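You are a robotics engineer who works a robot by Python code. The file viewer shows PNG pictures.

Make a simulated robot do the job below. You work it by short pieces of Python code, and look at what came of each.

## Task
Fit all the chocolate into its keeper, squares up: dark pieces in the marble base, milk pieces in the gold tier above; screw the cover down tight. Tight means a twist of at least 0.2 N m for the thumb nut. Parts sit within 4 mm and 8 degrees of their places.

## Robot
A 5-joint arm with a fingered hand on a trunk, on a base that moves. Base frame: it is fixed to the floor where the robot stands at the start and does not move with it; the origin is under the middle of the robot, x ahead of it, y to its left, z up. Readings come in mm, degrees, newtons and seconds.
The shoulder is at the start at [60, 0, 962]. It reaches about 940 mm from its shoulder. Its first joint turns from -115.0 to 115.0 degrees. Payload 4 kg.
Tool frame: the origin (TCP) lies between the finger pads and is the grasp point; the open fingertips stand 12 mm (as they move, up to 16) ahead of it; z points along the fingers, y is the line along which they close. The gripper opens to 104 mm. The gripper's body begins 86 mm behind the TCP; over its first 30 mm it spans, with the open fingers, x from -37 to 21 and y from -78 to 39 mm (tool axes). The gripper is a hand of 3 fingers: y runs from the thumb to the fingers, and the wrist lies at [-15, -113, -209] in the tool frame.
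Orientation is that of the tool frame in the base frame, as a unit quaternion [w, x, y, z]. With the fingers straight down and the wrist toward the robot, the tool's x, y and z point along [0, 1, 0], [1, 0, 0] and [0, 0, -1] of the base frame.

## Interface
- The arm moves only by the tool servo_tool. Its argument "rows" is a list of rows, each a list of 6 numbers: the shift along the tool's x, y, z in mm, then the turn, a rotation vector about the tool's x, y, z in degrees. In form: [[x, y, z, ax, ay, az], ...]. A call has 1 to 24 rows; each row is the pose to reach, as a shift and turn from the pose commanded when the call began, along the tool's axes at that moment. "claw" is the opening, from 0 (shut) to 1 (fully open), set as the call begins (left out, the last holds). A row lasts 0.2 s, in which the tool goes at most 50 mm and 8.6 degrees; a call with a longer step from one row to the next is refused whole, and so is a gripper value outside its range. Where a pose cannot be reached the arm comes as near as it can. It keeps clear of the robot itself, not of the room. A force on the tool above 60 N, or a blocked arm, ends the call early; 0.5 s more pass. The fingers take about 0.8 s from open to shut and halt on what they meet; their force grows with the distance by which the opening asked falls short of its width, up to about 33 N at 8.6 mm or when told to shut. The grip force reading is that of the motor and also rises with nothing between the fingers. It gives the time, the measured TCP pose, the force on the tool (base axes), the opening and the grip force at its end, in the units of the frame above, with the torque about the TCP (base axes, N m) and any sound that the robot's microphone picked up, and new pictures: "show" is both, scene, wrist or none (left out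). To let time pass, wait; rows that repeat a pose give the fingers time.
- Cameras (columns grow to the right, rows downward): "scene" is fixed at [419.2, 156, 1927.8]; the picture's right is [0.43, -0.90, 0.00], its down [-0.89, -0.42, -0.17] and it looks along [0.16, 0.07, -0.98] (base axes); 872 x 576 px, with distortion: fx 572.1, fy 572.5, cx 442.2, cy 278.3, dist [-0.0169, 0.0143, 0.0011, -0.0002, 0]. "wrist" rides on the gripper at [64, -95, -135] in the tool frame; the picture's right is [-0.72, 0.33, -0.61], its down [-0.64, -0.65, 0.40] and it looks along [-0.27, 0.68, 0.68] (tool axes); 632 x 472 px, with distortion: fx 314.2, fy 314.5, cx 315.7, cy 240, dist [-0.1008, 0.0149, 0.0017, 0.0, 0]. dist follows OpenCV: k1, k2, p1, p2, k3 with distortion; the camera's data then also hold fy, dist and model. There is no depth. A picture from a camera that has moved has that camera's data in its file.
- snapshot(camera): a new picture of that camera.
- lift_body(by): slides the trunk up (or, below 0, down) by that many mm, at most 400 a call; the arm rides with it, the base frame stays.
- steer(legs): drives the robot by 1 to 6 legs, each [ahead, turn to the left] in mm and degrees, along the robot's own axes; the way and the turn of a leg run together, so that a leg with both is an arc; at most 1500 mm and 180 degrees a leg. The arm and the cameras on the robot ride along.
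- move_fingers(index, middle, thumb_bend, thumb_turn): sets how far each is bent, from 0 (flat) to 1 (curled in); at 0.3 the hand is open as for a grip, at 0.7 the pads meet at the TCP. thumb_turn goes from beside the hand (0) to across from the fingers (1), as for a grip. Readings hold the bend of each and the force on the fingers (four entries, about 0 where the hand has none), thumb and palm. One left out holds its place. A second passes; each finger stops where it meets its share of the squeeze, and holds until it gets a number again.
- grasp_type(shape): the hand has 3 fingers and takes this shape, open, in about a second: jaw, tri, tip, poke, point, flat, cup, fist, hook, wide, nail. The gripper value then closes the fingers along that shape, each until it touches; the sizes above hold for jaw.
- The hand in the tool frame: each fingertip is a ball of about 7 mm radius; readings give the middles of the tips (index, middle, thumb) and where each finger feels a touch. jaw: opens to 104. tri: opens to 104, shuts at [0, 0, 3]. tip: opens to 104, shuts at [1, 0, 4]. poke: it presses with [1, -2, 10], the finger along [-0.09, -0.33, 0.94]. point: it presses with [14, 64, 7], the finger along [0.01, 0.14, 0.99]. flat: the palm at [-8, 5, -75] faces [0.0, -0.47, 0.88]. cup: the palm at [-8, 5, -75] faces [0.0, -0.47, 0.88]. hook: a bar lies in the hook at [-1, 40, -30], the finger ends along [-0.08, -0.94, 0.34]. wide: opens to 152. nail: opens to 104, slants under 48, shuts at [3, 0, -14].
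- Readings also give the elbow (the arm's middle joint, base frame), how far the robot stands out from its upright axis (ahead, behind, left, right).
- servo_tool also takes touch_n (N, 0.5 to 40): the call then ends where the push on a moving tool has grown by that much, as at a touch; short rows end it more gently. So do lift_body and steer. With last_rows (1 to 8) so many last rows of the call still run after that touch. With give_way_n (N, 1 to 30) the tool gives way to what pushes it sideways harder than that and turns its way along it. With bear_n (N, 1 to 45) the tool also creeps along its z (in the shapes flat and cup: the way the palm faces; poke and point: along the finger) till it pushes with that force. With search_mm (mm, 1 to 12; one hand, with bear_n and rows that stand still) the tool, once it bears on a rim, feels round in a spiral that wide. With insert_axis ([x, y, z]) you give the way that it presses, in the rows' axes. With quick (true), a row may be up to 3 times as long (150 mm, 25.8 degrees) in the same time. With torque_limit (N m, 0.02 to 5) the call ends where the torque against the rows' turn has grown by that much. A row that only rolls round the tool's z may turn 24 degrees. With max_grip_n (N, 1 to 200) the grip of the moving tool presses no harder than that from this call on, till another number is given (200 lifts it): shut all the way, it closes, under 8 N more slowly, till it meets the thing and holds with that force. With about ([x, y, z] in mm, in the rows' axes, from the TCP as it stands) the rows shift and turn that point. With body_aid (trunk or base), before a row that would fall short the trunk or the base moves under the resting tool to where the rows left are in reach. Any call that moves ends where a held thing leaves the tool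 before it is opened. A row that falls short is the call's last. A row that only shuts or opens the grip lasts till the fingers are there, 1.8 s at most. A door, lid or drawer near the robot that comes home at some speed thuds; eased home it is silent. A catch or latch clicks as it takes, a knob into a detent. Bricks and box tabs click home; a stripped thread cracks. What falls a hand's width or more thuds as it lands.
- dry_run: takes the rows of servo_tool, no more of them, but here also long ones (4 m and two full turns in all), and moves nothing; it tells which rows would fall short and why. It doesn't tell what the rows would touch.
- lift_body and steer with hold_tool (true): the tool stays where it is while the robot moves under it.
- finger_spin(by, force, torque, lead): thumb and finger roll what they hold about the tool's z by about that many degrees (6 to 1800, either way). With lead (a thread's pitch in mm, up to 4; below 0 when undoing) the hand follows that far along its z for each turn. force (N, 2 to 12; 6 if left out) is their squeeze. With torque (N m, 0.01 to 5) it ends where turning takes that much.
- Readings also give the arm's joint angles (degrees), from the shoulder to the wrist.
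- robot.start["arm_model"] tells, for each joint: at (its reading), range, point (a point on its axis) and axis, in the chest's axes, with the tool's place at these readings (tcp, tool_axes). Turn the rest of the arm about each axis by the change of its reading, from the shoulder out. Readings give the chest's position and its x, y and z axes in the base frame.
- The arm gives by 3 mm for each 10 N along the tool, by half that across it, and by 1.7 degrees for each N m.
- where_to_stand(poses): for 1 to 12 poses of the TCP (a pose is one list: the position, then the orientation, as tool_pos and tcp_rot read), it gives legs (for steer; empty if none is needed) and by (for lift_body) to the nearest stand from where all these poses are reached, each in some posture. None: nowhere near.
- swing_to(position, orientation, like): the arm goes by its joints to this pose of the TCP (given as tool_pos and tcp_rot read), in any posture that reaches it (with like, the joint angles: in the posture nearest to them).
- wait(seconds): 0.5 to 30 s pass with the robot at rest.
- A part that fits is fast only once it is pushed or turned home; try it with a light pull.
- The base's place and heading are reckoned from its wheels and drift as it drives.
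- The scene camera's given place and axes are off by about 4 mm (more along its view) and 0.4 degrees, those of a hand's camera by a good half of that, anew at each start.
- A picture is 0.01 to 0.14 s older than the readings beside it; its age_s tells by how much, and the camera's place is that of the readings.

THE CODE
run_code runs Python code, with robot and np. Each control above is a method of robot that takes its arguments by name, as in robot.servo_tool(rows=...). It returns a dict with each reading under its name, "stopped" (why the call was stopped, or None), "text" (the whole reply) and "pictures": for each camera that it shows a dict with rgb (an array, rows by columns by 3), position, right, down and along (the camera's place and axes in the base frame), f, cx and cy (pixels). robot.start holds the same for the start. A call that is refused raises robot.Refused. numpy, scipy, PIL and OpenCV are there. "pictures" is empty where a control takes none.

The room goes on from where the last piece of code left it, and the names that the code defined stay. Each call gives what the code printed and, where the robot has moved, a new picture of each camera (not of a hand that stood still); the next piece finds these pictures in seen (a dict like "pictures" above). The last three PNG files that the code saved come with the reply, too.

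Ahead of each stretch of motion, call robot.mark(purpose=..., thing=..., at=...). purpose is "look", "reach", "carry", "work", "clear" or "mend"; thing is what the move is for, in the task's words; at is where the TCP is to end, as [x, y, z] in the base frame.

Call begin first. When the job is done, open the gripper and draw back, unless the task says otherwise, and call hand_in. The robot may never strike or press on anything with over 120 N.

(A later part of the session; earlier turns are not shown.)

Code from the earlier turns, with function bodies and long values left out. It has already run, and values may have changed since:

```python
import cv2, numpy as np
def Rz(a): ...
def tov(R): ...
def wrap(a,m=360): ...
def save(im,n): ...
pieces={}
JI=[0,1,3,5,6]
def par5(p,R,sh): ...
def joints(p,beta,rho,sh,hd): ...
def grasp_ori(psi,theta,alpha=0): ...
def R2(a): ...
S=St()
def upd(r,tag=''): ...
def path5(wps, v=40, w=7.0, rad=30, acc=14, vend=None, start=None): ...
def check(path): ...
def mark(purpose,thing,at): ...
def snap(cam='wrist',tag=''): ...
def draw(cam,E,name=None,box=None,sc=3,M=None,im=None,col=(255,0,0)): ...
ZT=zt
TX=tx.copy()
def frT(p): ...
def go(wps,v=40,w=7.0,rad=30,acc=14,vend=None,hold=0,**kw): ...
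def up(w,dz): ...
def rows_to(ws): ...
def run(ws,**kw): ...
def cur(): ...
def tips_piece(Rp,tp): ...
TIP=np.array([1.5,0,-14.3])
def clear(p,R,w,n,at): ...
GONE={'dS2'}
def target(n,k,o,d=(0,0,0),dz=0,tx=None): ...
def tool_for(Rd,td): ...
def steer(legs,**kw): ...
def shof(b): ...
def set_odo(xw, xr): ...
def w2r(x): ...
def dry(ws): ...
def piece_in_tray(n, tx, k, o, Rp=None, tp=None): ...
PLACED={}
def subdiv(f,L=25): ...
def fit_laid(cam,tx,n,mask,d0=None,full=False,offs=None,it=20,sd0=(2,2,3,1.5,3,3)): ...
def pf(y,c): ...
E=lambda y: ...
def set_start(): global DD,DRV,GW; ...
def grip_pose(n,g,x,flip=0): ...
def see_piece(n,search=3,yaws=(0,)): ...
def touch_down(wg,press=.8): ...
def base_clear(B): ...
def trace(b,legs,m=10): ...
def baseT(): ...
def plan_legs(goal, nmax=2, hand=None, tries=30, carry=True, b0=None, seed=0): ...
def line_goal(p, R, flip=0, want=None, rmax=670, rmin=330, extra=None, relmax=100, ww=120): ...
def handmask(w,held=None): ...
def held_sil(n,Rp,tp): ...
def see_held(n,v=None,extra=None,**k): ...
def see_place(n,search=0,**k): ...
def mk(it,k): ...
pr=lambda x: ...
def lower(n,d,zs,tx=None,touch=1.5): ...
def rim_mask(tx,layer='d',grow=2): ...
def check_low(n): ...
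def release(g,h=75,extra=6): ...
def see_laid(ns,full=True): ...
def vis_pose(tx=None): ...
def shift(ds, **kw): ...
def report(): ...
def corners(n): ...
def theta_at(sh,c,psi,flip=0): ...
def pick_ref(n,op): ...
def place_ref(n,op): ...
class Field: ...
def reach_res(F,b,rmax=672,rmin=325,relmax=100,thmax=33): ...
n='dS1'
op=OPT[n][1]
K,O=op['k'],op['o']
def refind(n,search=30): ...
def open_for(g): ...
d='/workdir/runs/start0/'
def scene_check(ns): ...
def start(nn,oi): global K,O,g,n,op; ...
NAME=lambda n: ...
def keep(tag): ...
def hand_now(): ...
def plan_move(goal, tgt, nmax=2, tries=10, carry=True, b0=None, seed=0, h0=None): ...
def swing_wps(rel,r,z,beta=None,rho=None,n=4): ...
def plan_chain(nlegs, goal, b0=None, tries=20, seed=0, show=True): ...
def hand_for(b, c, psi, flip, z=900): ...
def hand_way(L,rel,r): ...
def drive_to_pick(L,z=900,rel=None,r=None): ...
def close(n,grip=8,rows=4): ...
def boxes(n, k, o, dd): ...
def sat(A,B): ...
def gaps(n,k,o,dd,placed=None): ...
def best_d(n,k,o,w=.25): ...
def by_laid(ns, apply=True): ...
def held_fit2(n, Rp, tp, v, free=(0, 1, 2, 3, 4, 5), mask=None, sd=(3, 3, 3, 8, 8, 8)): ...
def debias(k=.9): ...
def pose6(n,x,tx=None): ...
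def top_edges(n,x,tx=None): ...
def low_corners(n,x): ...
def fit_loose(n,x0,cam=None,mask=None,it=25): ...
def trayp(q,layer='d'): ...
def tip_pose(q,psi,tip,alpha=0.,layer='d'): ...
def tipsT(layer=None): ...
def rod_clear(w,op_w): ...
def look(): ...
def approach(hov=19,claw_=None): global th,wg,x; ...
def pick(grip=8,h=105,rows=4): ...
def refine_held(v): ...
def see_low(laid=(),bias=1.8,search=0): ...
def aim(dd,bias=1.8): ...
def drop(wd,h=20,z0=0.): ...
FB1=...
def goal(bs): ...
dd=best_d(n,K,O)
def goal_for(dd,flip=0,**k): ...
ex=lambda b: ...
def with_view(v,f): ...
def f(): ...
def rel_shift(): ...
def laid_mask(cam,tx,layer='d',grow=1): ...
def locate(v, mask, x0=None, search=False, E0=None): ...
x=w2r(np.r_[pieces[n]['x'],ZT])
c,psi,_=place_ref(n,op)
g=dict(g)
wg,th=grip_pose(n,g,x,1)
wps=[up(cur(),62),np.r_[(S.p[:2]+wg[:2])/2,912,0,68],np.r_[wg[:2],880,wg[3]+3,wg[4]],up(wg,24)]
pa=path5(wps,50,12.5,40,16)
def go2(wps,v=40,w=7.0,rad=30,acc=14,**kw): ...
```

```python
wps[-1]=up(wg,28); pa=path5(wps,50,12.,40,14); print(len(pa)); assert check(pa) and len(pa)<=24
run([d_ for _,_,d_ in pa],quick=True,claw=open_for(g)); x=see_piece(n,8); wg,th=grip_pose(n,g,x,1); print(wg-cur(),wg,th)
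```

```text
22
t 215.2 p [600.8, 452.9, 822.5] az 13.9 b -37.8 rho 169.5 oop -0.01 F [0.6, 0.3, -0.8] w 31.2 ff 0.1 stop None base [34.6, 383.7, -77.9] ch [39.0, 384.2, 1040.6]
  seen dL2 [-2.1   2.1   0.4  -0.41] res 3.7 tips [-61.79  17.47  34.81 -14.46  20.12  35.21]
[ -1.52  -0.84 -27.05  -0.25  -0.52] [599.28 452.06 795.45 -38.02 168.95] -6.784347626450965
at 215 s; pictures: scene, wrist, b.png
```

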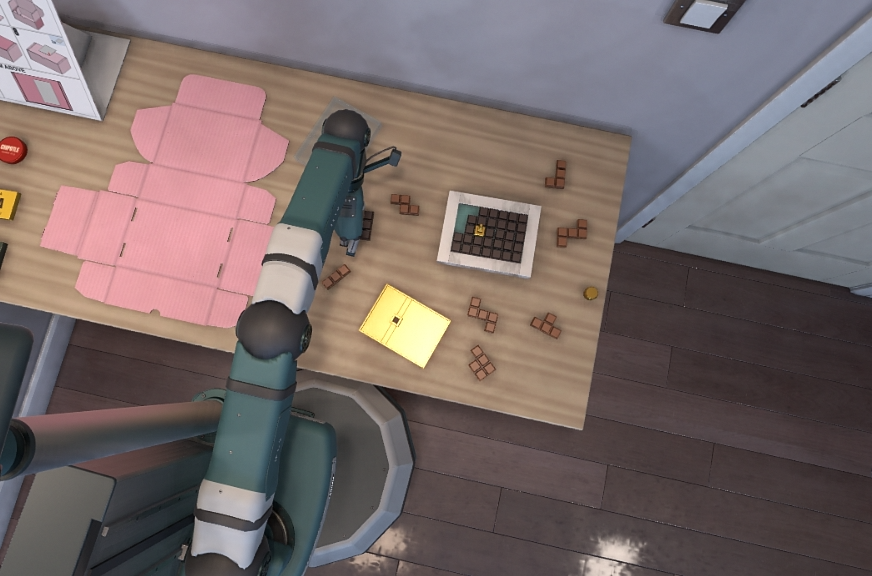

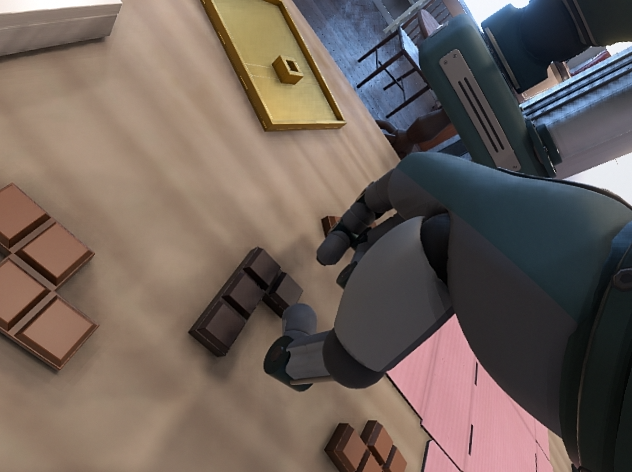

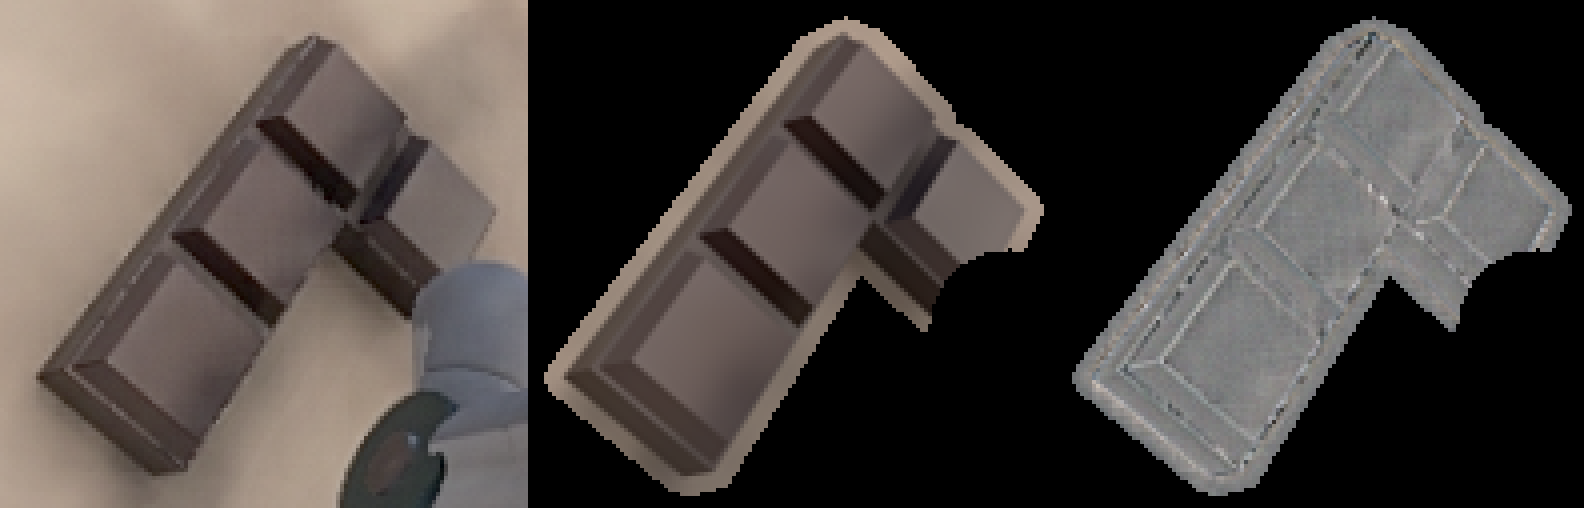

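```python
set_odo(np.r_[pieces[n]['x'],ZT],x); keep('tier'); g['c']=np.array([-40.,19.6]); wg,th=grip_pose(n,g,x,1); pick(grip=10,h=40); print(tov(S.R@S.Rp@Rz(-S.x[2]))); refine_held(S.vheld)
```

```text
touch at -2.5 [0.2, -1.8, 3.9] [2.9, 0.0, 0.0, 0.1, 0.0, 0.0] [[5.8, 19.7, -6.3], None, None] 
  closed 220.1 14.5 10.2 [12.1, 0.0, 0.0, 0.0, 9.3, 0.0] [[1.5, 9.8, -10.1], None, [1.2, -10.7, -11.0]] [-0.14, -0.04, 2.81] None
  moved [-0.02  0.94 -0.38 -1.95] tips [-54.91  13.77   5.94 -25.46  15.65   6.87]
t 221.4 p [599.9, 449.8, 832.6] az 13.6 b -37.9 rho 168.8 oop -0.08 F [0.0, 0.3, -0.6] w 14.3 ff 9.4 stop None base [34.6, 383.7, -77.9] ch [39.0, 384.1, 1040.6]
  held shift [ 2.73  0.8   1.29 -0.04  2.27 -2.72] res 5.3 tips [-54.21  16.95   7.66 -24.7   17.39   8.42] [8.3, 8.3] [[0.9, 9.3, -11.6], None, [0.9, -10.7, -11.3]]
[-1.97 -1.13  2.34]
  refine [ 0.1   0.07 -1.13 -0.01 -3.16  2.7 ] 3.62
  refine [ 0.01 -0.   -0.04  0.05 -0.03 -0.  ] 3.65
at 221 s; pictures: scene, wrist, b.png
```

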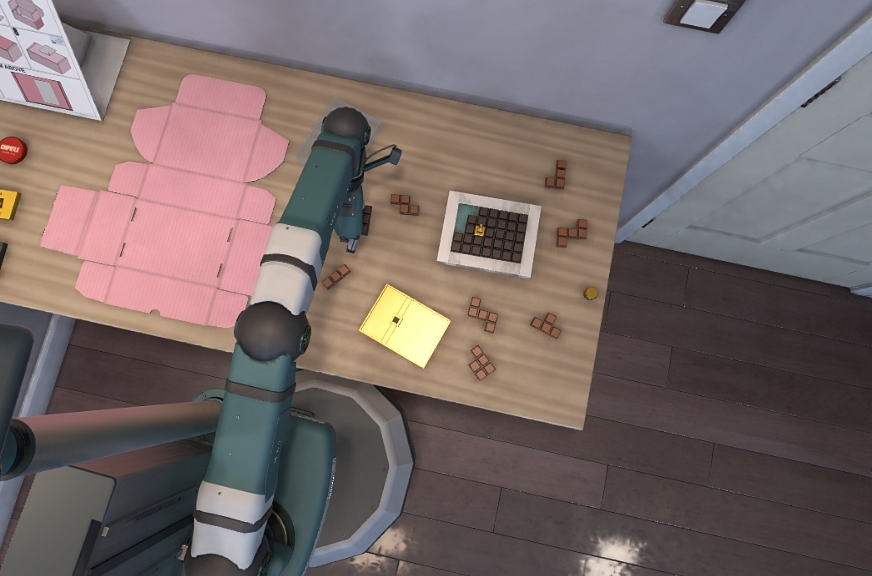

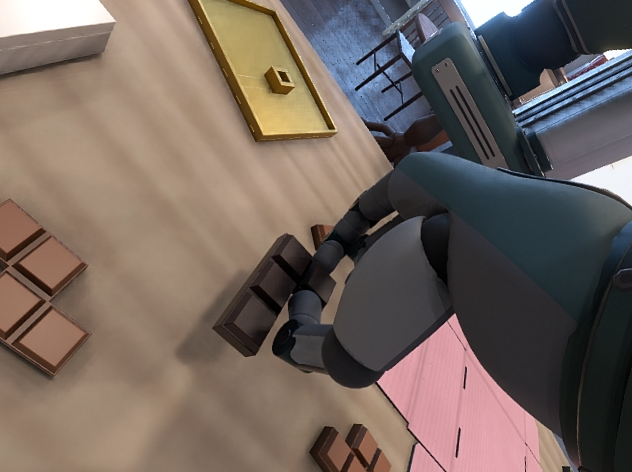

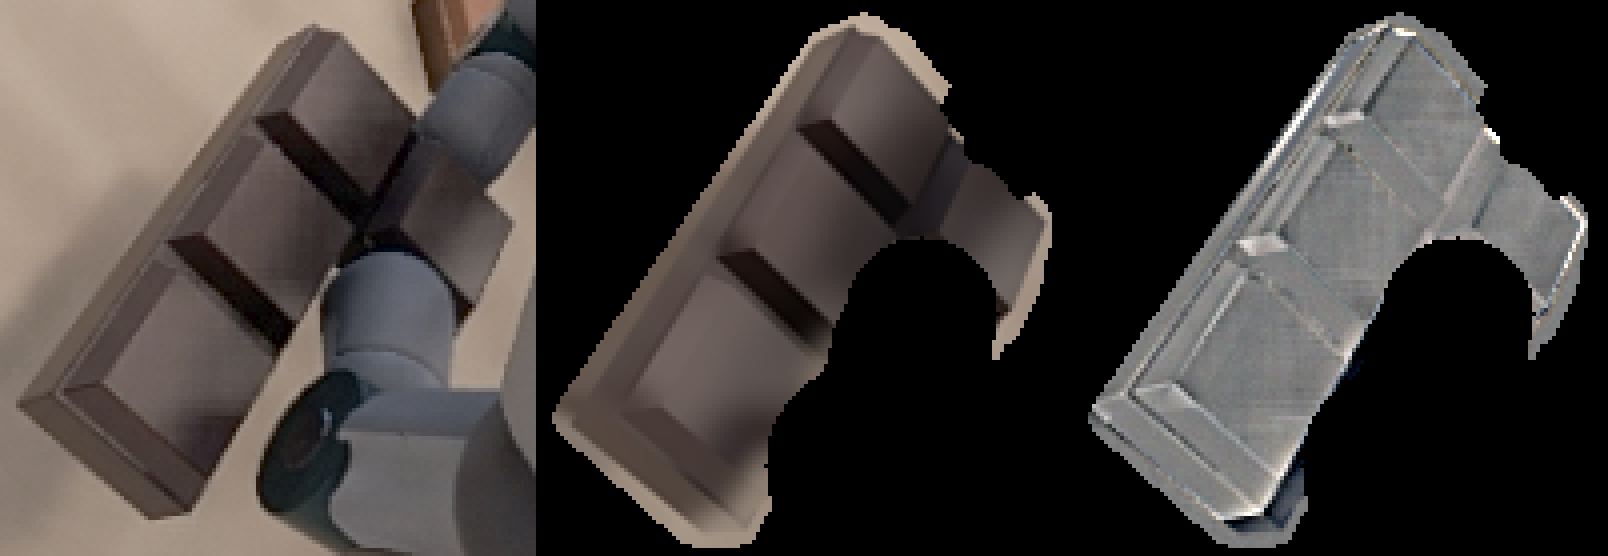

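```python
print(tips_piece(S.Rp,S.tp)[[0,2]],tov(S.R@S.Rp@Rz(-S.x[2]))); save(S.T.pic(S.fx,4),'b.png')
dd=best_d(n,K,O); gl,tg=goal_for(dd); L,rel,r_=plan_move(gl,tg,nmax=1,tries=8)
p,R=tool_for(*target(n,K,O,d=dd)); b=trace(baseT(),L)[-1]; az_,be_,ro_,oop=par5(p,R,np.r_[frT(shof(b)),0]); print(be_,ro_,oop,hand_now(),wrap(np.degrees(np.arctan2(*(tg-shof(b))[::-1]))-b[2]),np.linalg.norm(tg-shof(b)))
```

```text
[[-54.75  16.79   6.81]
 [-25.31  18.68   7.73]] [ 0.85  0.33 -0.37]
  best [ 0.17  0.11 -0.03] {'x+': 0.79, 'y+': 1.04, 'dS2': 0.81, 'dS1': 0.63}
  cost 1.1 [[226.0, 2.0]] hand rel 90 r 611 end [125. 140. -91.] sh [123.  80.] goal [-0.  0.  0.  0.  0.] clear 24 hand way [[741.0, 277.0], [739.0, 233.0], [738.0, 188.0], [736.0, 144.0], [735.0, 99.0]]
37.80356274626139 -9.587424022816048 0.00017634433732305284 [ 51.08 562.42] 89.79466373106607 662.1186435061236
at 221 s; pictures: b.png
```

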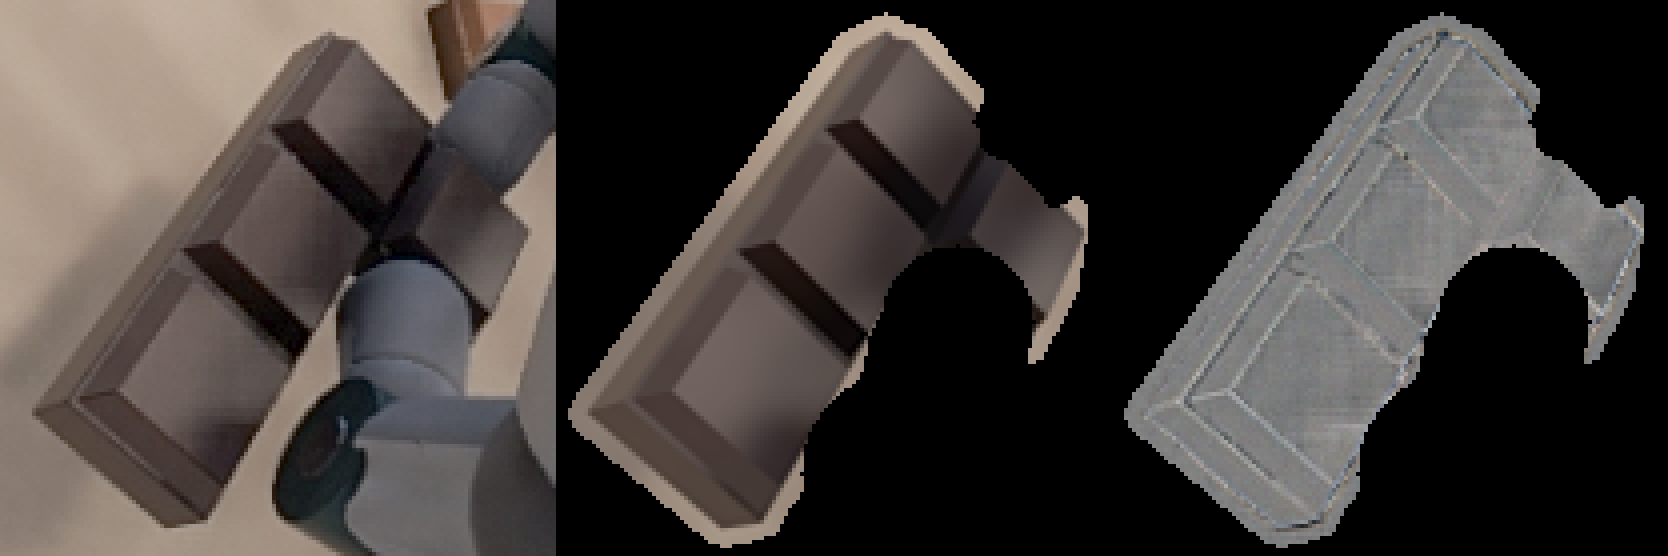

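```python
e=np.r_[S.sh[:2]+R2(S.hd+89.8)@[660,0],902,be_,ro_]
wps=[cur()+[0,0,45,2,0],np.r_[(S.p[:2]+e[:2])/2,905,0,80],e]; pa=path5(wps,30,8.2,30,10); print(len(pa),check(pa))
go2(wps,30,8.2,30,10); v=snap(); P1=(S.Rp.copy(),S.tp.copy()); refine_held(v); save(S.T.pic(S.fx,4),'b.png'); print(tips_piece(S.Rp,S.tp)[[0,2]],S.r['finger forces']); keep('cover')
gl,tg=goal_for(dd); L=plan_legs(gl,1)
```

```text
27 True
t 225.3 p [651.3, 454.5, 901.2] az 8.6 b 1.9 rho 75.5 oop 0.01 F [-0.1, 0.8, -0.9] w 13.9 ff 10.1 stop None base [34.6, 383.7, -77.9] ch [39.1, 384.1, 1040.6]
t 228.4 p [699.0, 459.5, 902.6] az 10.8 b 37.9 rho -9.2 oop 0.18 F [-0.9, -0.8, 0.2] w 13.8 ff 10.2 stop None base [34.6, 383.7, -77.9] ch [39.2, 384.2, 1040.6]
  refine [ 0.38 -0.38 -0.04  0.09 -0.57 -2.5 ] 2.88
  refine [ 0.03 -0.02 -0.09  0.15  0.08 -0.02] 2.85
[[-55.73  16.55   7.55]
 [-25.45  18.51   7.83]] [8.8, 0.0, 0.1, 0.0, 9.0, 0.0]
  cost 0.9 [[207.0, -0.0]] end [122.64 159.18 -93.  ] sh [119.51  99.27] goal [-0.  0.  0.  0.  0.] clear 24
at 228 s; pictures: scene, wrist, b.png
```

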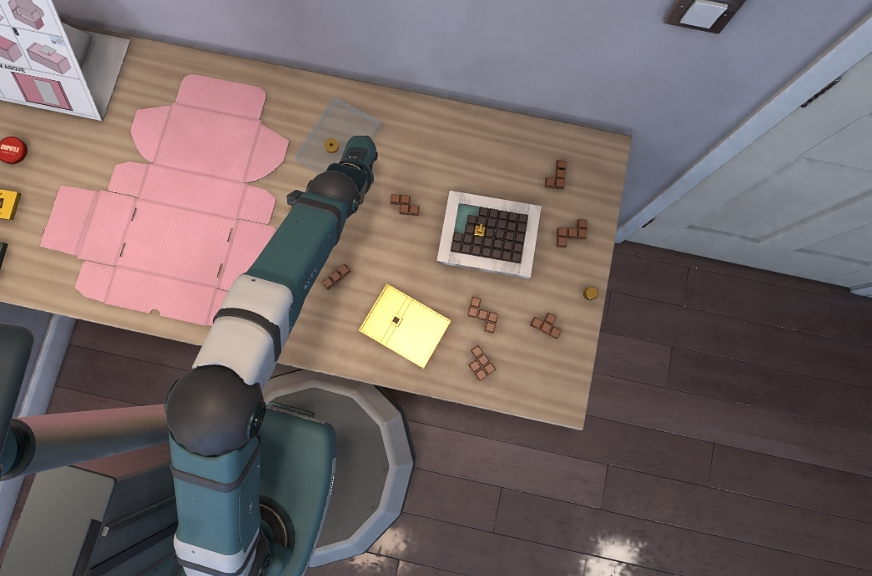

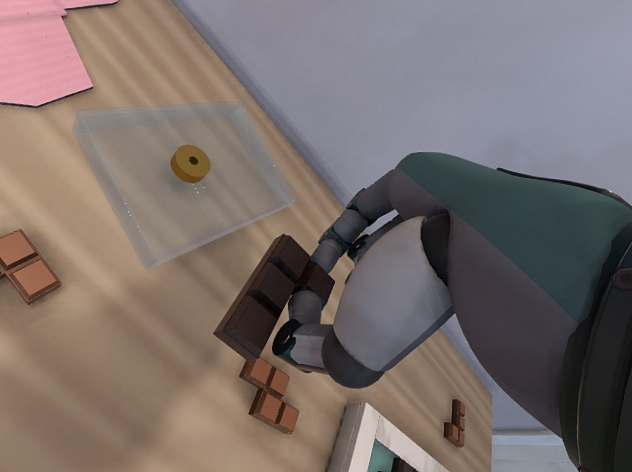

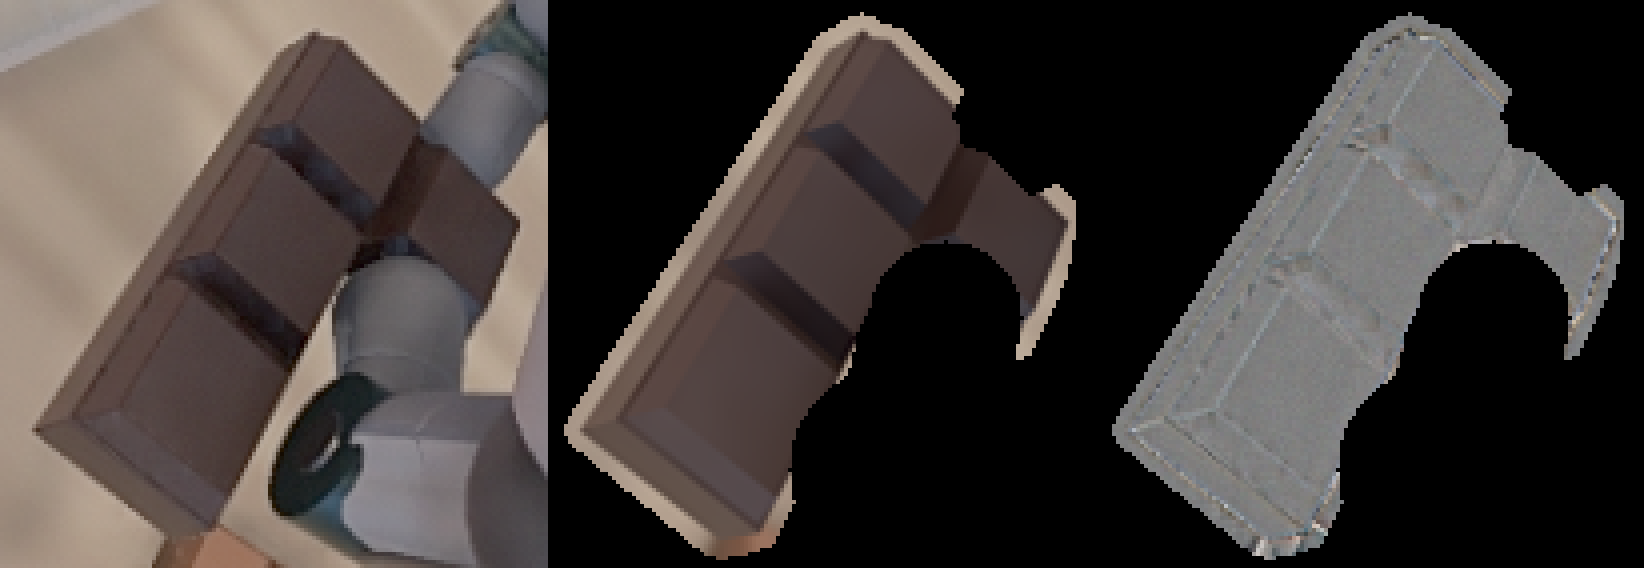

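```python
steer([[203,0]]); v=snap(); refine_held(v); see_low(['dS2','dW'],bias=0,search=20); print(baseT()); want=dd+np.r_[S.el-rel_shift(),0]; wp,tilt=aim(want,0); print(want,wp-cur(),tilt,[rod_clear(up(wp,z),20) for z in (12,20,30,40)])
```

```text
t 230.2 p [738.3, 254.7, 901.0] az 10.9 b 37.9 rho -9.2 oop 0.15 F [-0.1, -0.2, 0.0] w 13.8 ff 9.8 stop None base [79.1, 179.4, -78.2] ch [82.3, 179.6, 1041.4]
  refine [ 0.    0.03 -0.2  -0.1  -0.06 -0.06] 3.21
  refine [-0.   -0.01  0.07 -0.03  0.01  0.04] 3.23
  held [-0.01  0.    0.01  0.06 -0.13  0.02] 3.22 [8.9, 8.9]
  tray moved [-1.43 -4.48 -0.02 -3.64] tilt [ 0.27 -0.49] sd [0.05 0.04 0.03 0.2 ] res 0.07 n 203
  raw [-6.81  3.48 90.2 ] est [-6.81  3.48 90.2 ] turn [-0.35  0.22  0.57] z 90.0..90.4
    dS2 [ 0.15 -0.39  0.27] sd [0.01 0.01] 4.4;    dW [-0.02 -0.21 -0.13] sd [0.01 0.01] 4.0; mean [ 0.06 -0.3 ]
  tips [49.13 47.25 97.59 18.87 44.99 98.03]
[125.18 160.42 -92.91]
[-1.15  0.41 -0.03] [  6.2   -1.48 -90.18   0.19   0.4 ] -0.24335438089603925 [(np.float64(3.7318927852624597), np.float64(1.9318927852624608)), (np.float64(3.7318927852624597), np.float64(4.256332474212643)), (np.float64(3.7318927852624597), np.float64(11.430941503184535)), (np.float64(3.7318927852624597), np.float64(20.254379712870413))]
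at 230 s; pictures: scene, wrist, b.png, a.png
```

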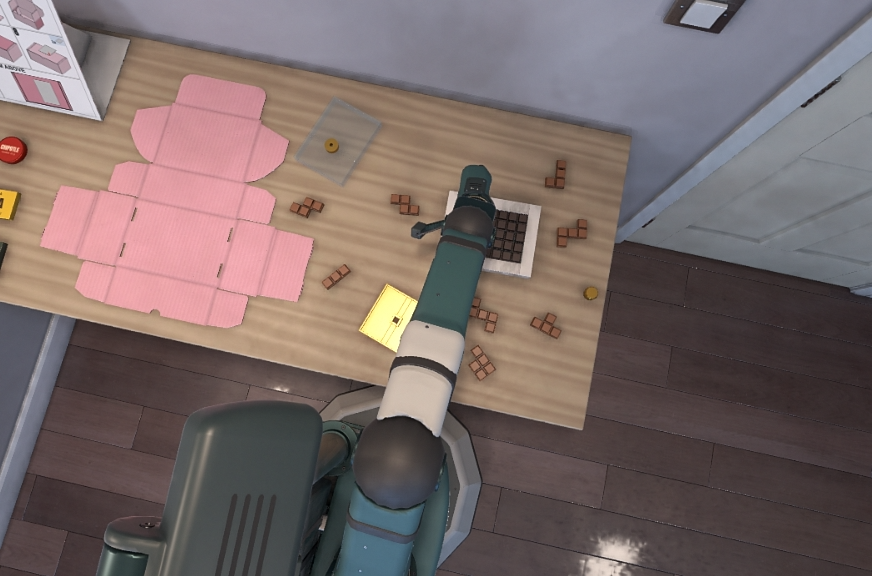

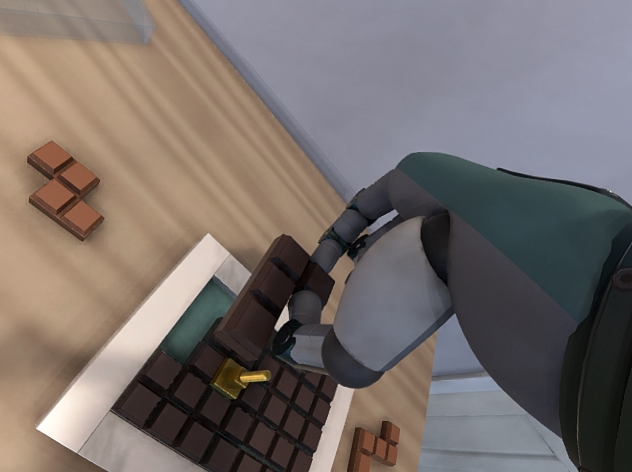

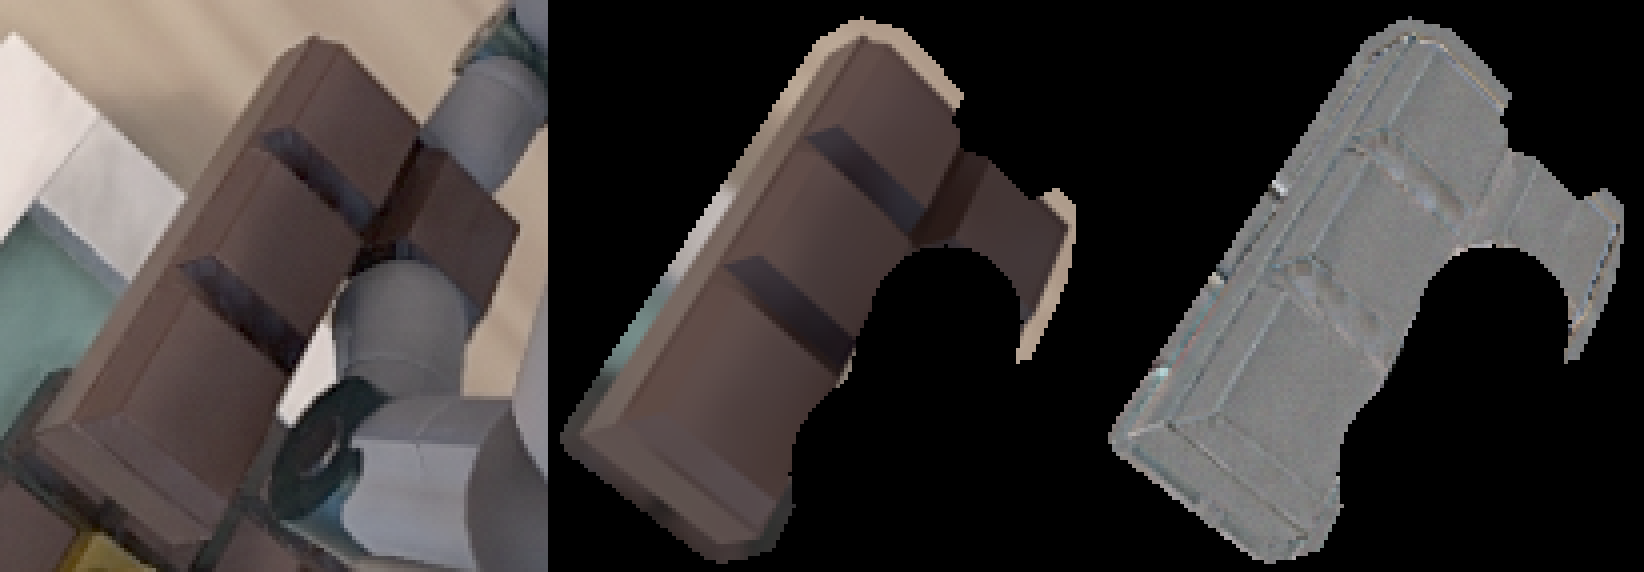

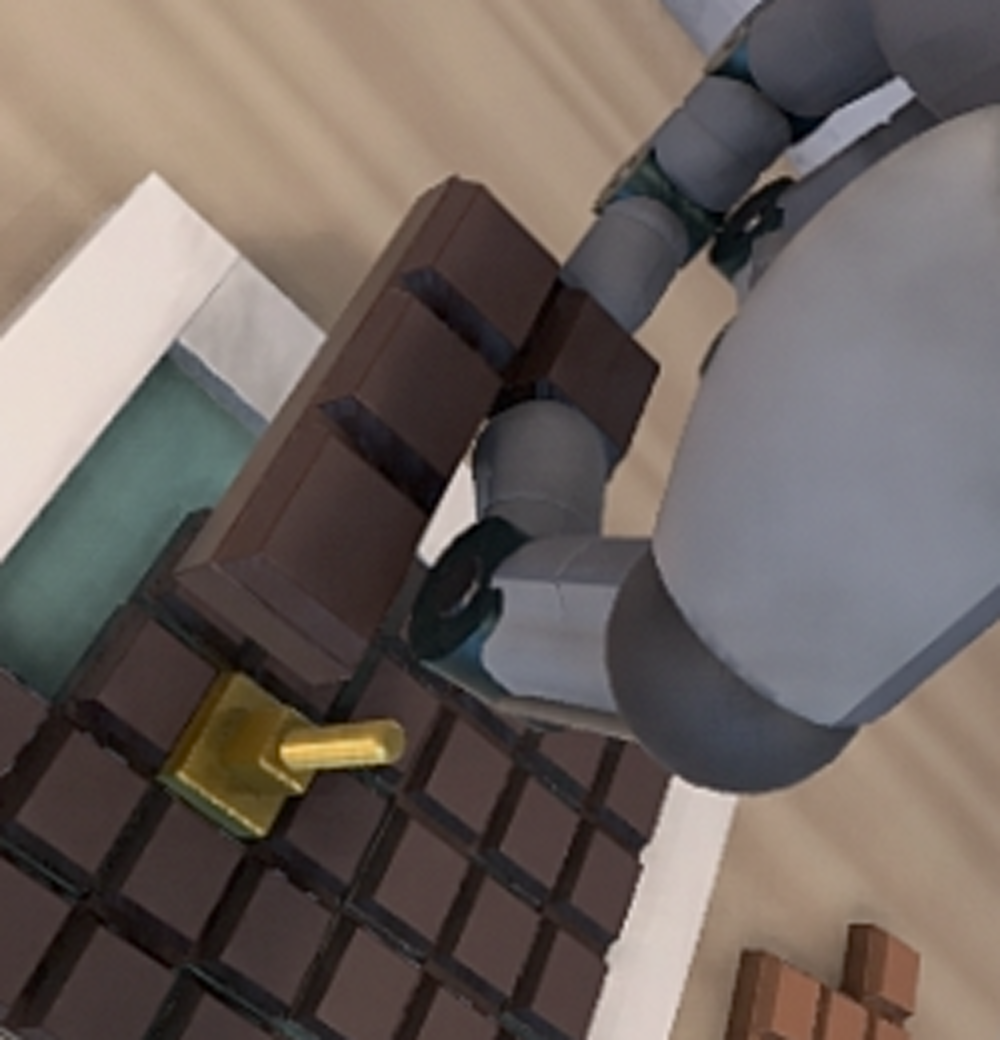

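```python
e=np.r_[R2(S.tx[2])@[0,1.5],0,0,0]
go([up(wp+e,60),up(wp+e,19)],v=22,rad=20,acc=8); see_low(['dS2','dW','dS1'],bias=0,search=5); print(corners(n),S.r['force'])
```

```text
t 231.9 p [743.5, 254.9, 829.5] az 10.8 b 38.0 rho -8.9 oop 0.01 F [-0.3, 0.4, -0.2] w 13.9 ff 10.2 stop None base [79.0, 179.6, -78.2] ch [82.2, 180.1, 1041.4]
  held [ 0.14 -0.34 -0.06 -1.05 -0.04  1.48] 3.92 [8.5, 8.5]
  tray moved [ 0.33 -0.2   0.13 -0.39] tilt [ 0.24 -1.06] sd [0.04 0.02 0.02 0.1 ] res 0.09 n 227
  raw [-1.46  3.13 18.53] est [-1.46  3.13 18.53] turn [-0.29 -1.07 -1.34] z 17.8..19.1
    dS2 [ 0.61 -0.64  0.01] sd [0.01 0.01] 3.8;    dW [ 0.43 -0.85 -0.07] sd [0.01 0.01] 3.7;    dS1 [ 0.2   0.33 -2.21] sd [0.05 0.36] 2.9; mean [ 0.46 -0.73]
  tips [53.23 45.27 26.58 23.65 44.23 26.17]
[[ 48.4   72.08  18.92]
 [-10.64  73.46  17.82]
 [-11.08  54.41  17.91]
 [ 28.9   53.47  18.66]
 [ 28.43  33.48  18.75]
 [ 47.48  33.03  19.11]] [-0.3, 0.4, -0.2]
at 232 s; pictures: scene, wrist, b.png, a.png
```

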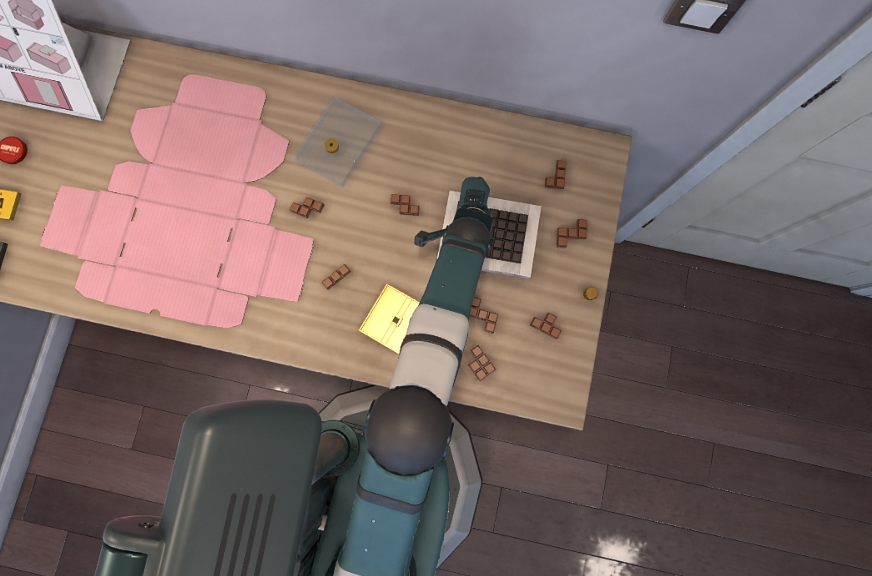

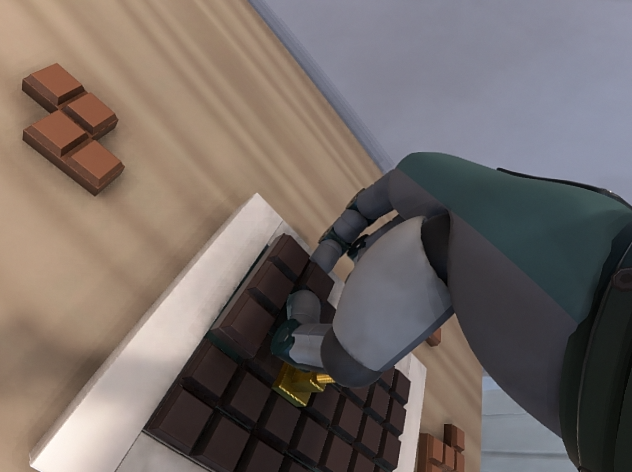

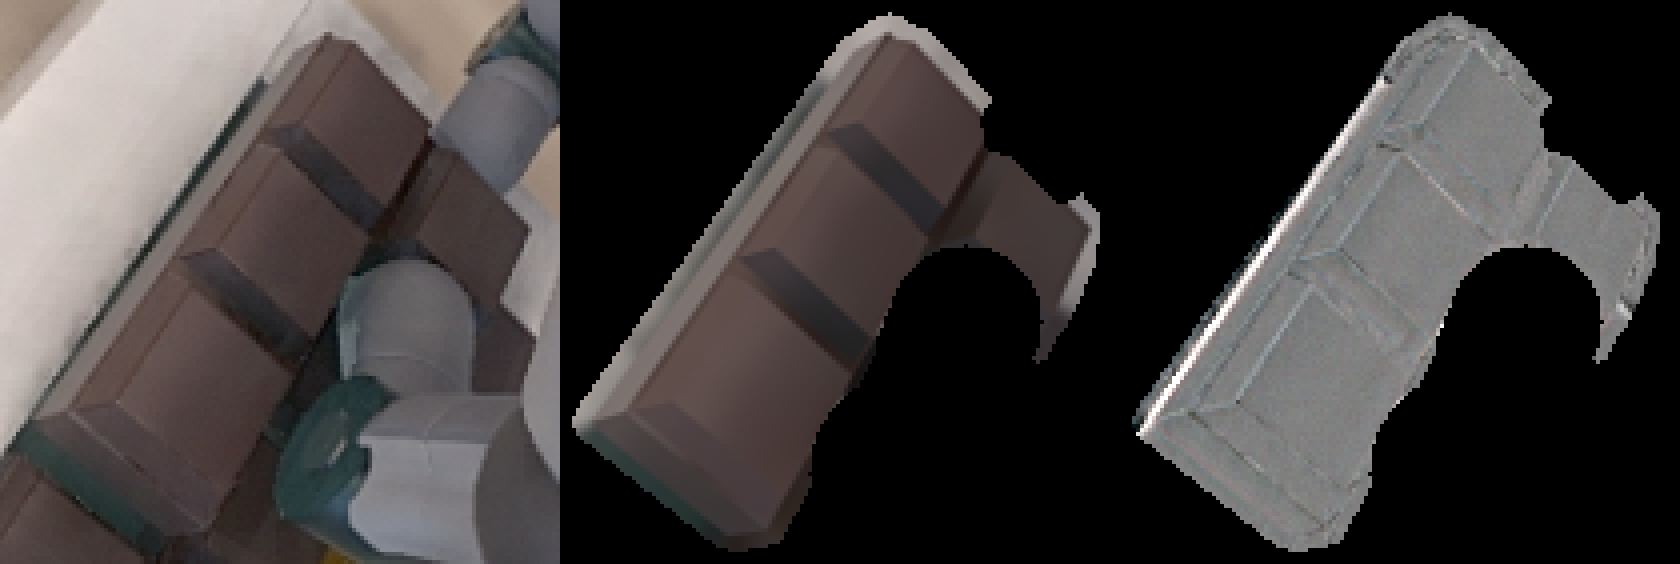

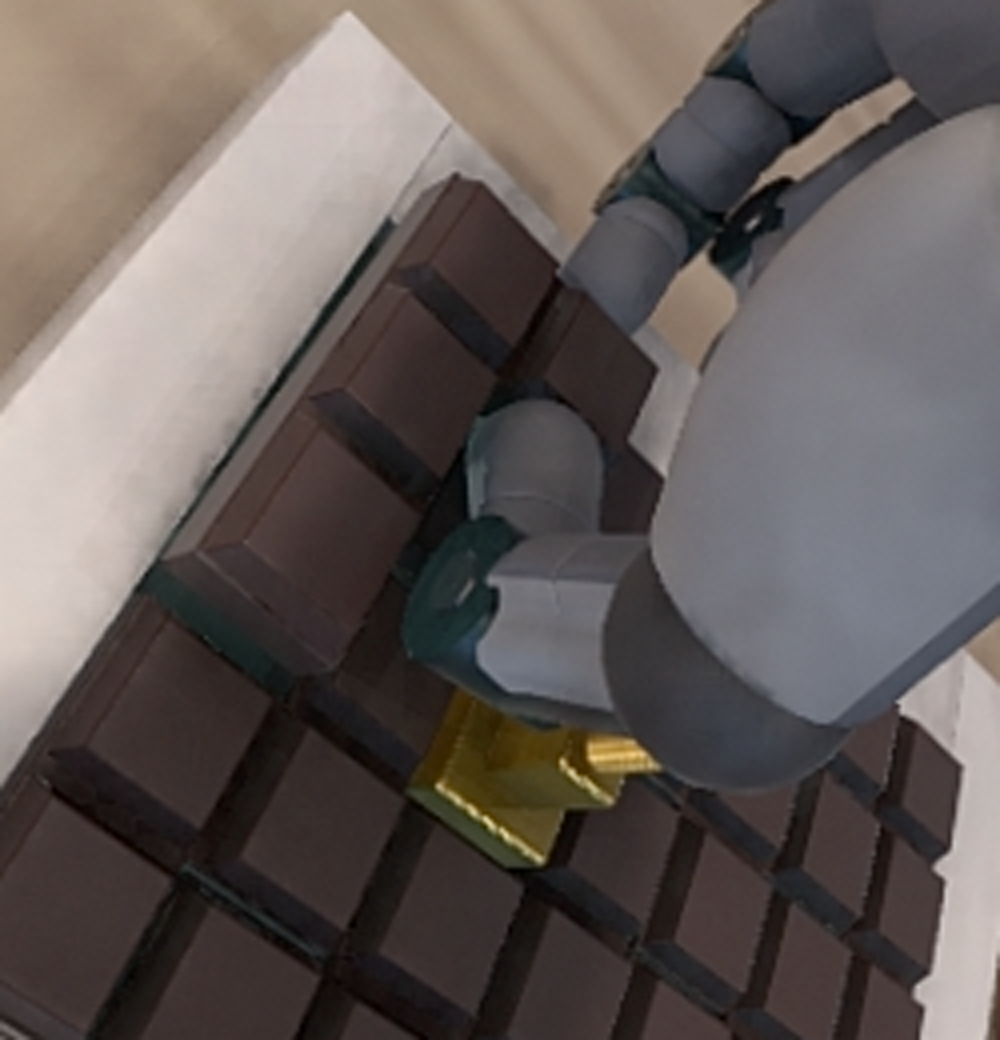

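```python
for i in range(2): a=held_fit2(n,S.Rp,S.tp,S.v,sd=(2,2,.1,1,1,1)); S.Rp,S.tp=a[:2]; print(a[2],a[4])
print(piece_in_tray(n,S.tx,K,O),tips_piece(S.Rp,S.tp)[[0,2]])
by_laid(['dS2','dW','dI','dF','dX'])
code='''
def trim(want,dz,steps=3,touch=None):
    # to the wanted offsets (as seen), dz lower than now; heading and level corrected on the way
    w0=cur(); wp,tilt=aim(want,0); z=piece_in_tray(n,S.tx,K,O)[0][2]; w1=up(wp,z+dz); ws=[]
    for t in np.arange(1,steps+1)/steps:
        w=w0+(w1-w0)*min(1,t*1.5); w[2]=w0[2]+(w1[2]-w0[2])*(1-(1-t)**1.6); ws.append(w)
    S.before=vis_pose(); S.cmd=np.r_[(w1-w0)[:2]@R2(S.tx[2]),(w1-w0)[2]]; S.j0=np.array(S.r['joint angles'])[JI]
    r=robot.servo_tool(rows=rows_to(ws),**({} if touch is None else dict(touch_n=touch))); upd(r,'shift'); print('  trimmed',(w1-w0),'tilt %.1f'%tilt,r['force'],r['finger forces'][0::4],(r['stopped'] or '')[:30],'t',r['time_s'])
'''
open(d+'lib28.py','w').write(code); exec(code)
want=dd+np.r_[np.array([.5,-.6])-rel_shift(),0]; print(want); trim(want,-5,4,touch=1.5); see_low(['dS2','dW'],bias=0); report(); print(corners(n))
```

```text
[-0.05 -0.04 -0.15  0.09  0.17  0.02] 3.912036416421466
[-0.    0.03 -0.04 -0.03 -0.07  0.01] 3.9821403576615872
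(array([-1.61,  3.19, 18.7 ]), array([-0.18, -1.01, -1.38]), (np.float64(18.051341326974352), np.float64(19.20752776854613))) [[-55.28  17.22   7.31]
 [-25.73  18.97   7.41]]
    dS2 [ 0.61 -0.64  0.01] sd [0.01 0.01] 3.8;    dW [ 0.43 -0.85 -0.07] sd [0.01 0.01] 3.7;    dI [ 0.1  -0.84 -0.83] sd [0.05 0.02] 4.0;    dF [-0.08 -1.1  -0.54] sd [0.02 0.01] 3.7;    dX [ 0.17 -0.84 -0.12] sd [0.02 0.02] 3.6; mean [ 0.27 -0.85]
[-0.71  0.13 -0.03]
  trimmed [ 1.96 -2.31 -5.02 -1.05 -1.85] tilt -1.2 [0.1, -0.7, -0.3] [8.6, 8.5]  t 232.9
  held [ 0.04 -0.05  0.   -0.27  0.07  0.33] 3.06 [8.6, 8.5]
  tray moved [ 0.69 -0.09 -0.02  1.22] tilt [ 0.37 -1.17] sd [0.04 0.02 0.02 0.09] res 0.08 n 245
  raw [-0.36  0.05 13.65] est [-0.36  0.05 13.65] turn [-1.13 -0.29 -0.21] z 13.2..14.3
    dS2 [ 0.55 -0.63 -0.  ] sd [0.01 0.01] 3.9;    dW [ 0.36 -0.93 -0.04] sd [0.01 0.01] 3.8; mean [ 0.45 -0.78]
  tips [54.83 42.89 21.32 25.28 41.09 21.47]
  cmd [ 1.2  -2.78 -5.02] got [ 1.49 -2.97 -4.92] err radial/left/up [ 0.31 -0.15  0.1 ] dj [ 0.1  1.2 -1.6  1.6 -2. ]
[[49.22 69.49 13.49]
 [-9.84 69.7  13.19]
 [-9.91 50.65 13.56]
 [30.09 50.5  13.77]
 [30.02 30.51 14.16]
 [49.07 30.44 14.26]]
at 233 s; pictures: scene, wrist, b.png, a.png
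```

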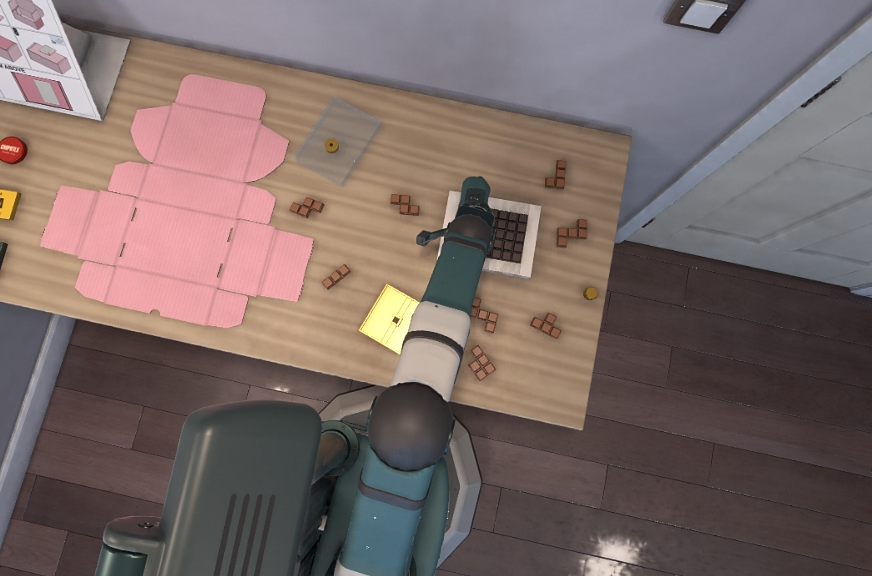

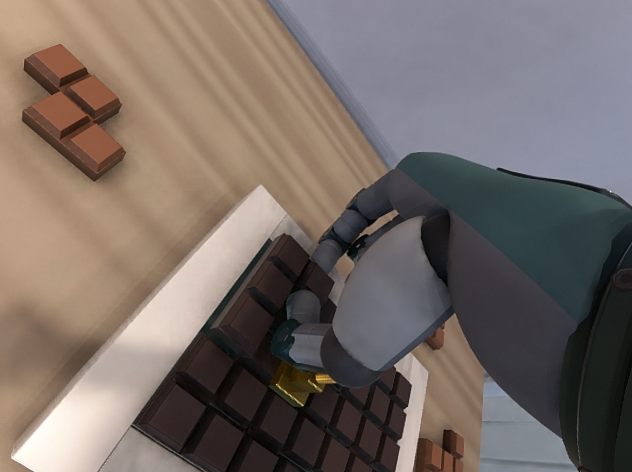

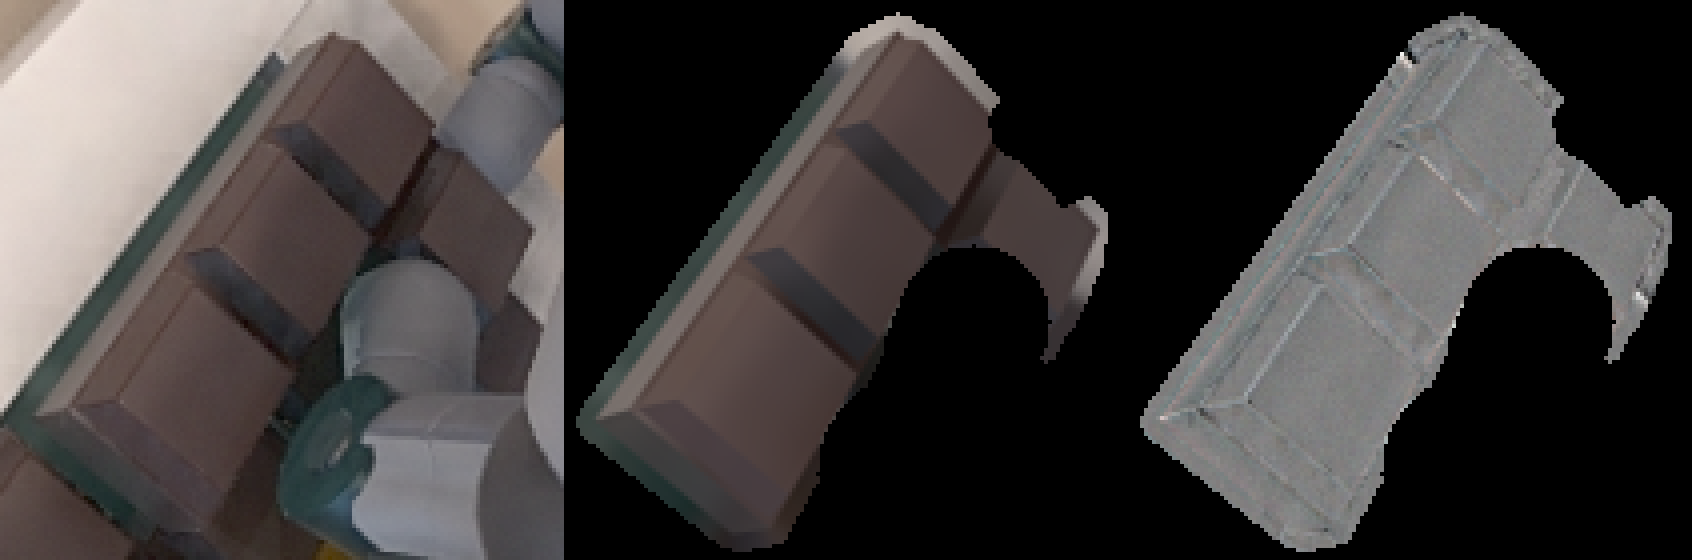

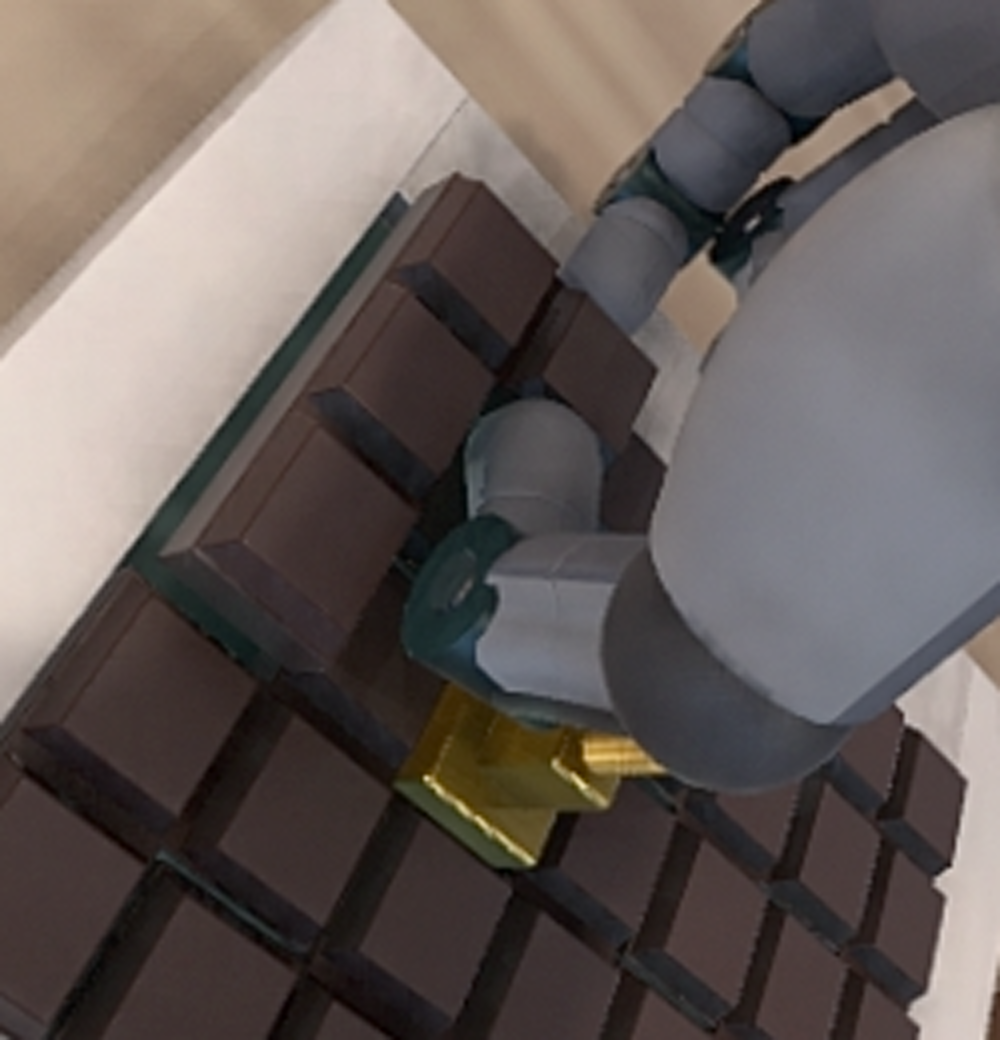

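```python
shift([(-.5,0,-1.2)]); mark('clear',NAME(n),up(cur(),20)); drop(21); PLACED[n]=(K,O,dd.copy()); GONE.add(n); locate(snap(),handmask(S.r['fingertips']),search=5); see_laid(['dL2','dS2'])
```

```text
shifted [0.9, 0.4, 0.0] [8.5, 8.5]  t 233.2
t 235.3 p [746.4, 252.4, 844.1] az 10.6 b 37.1 rho -10.8 oop 0.10 F [0.4, -0.3, -0.1] w 21.0 ff 0.0 stop None base [79.0, 179.6, -78.2] ch [82.2, 180.0, 1041.4]
  tray moved [-0.02 -0.4   0.01 -0.48] tilt [ 0.33 -1.31] sd [0.03 0.02 0.02 0.09] res 0.08 n 271
  tray moved [-0. -0. -0.  0.] tilt [ 0.33 -1.31] sd [0.03 0.02 0.02 0.09] res 0.08 n 271
  dL2 flat [ 1.63 -0.71 -0.26] 3.87 free [ 0.51 -0.19 -0.62  1.62 -0.26  1.16] 3.71 sd [0.01 0.01 0.02]
  dS2 flat [ 0.41 -0.47 -0.77] 3.93 free [-0.25  0.78 -0.78  2.7   0.71  0.86] 3.68 sd [0.01 0.01 0.02]
at 235 s; pictures: scene, wrist, b.png, a.png
```

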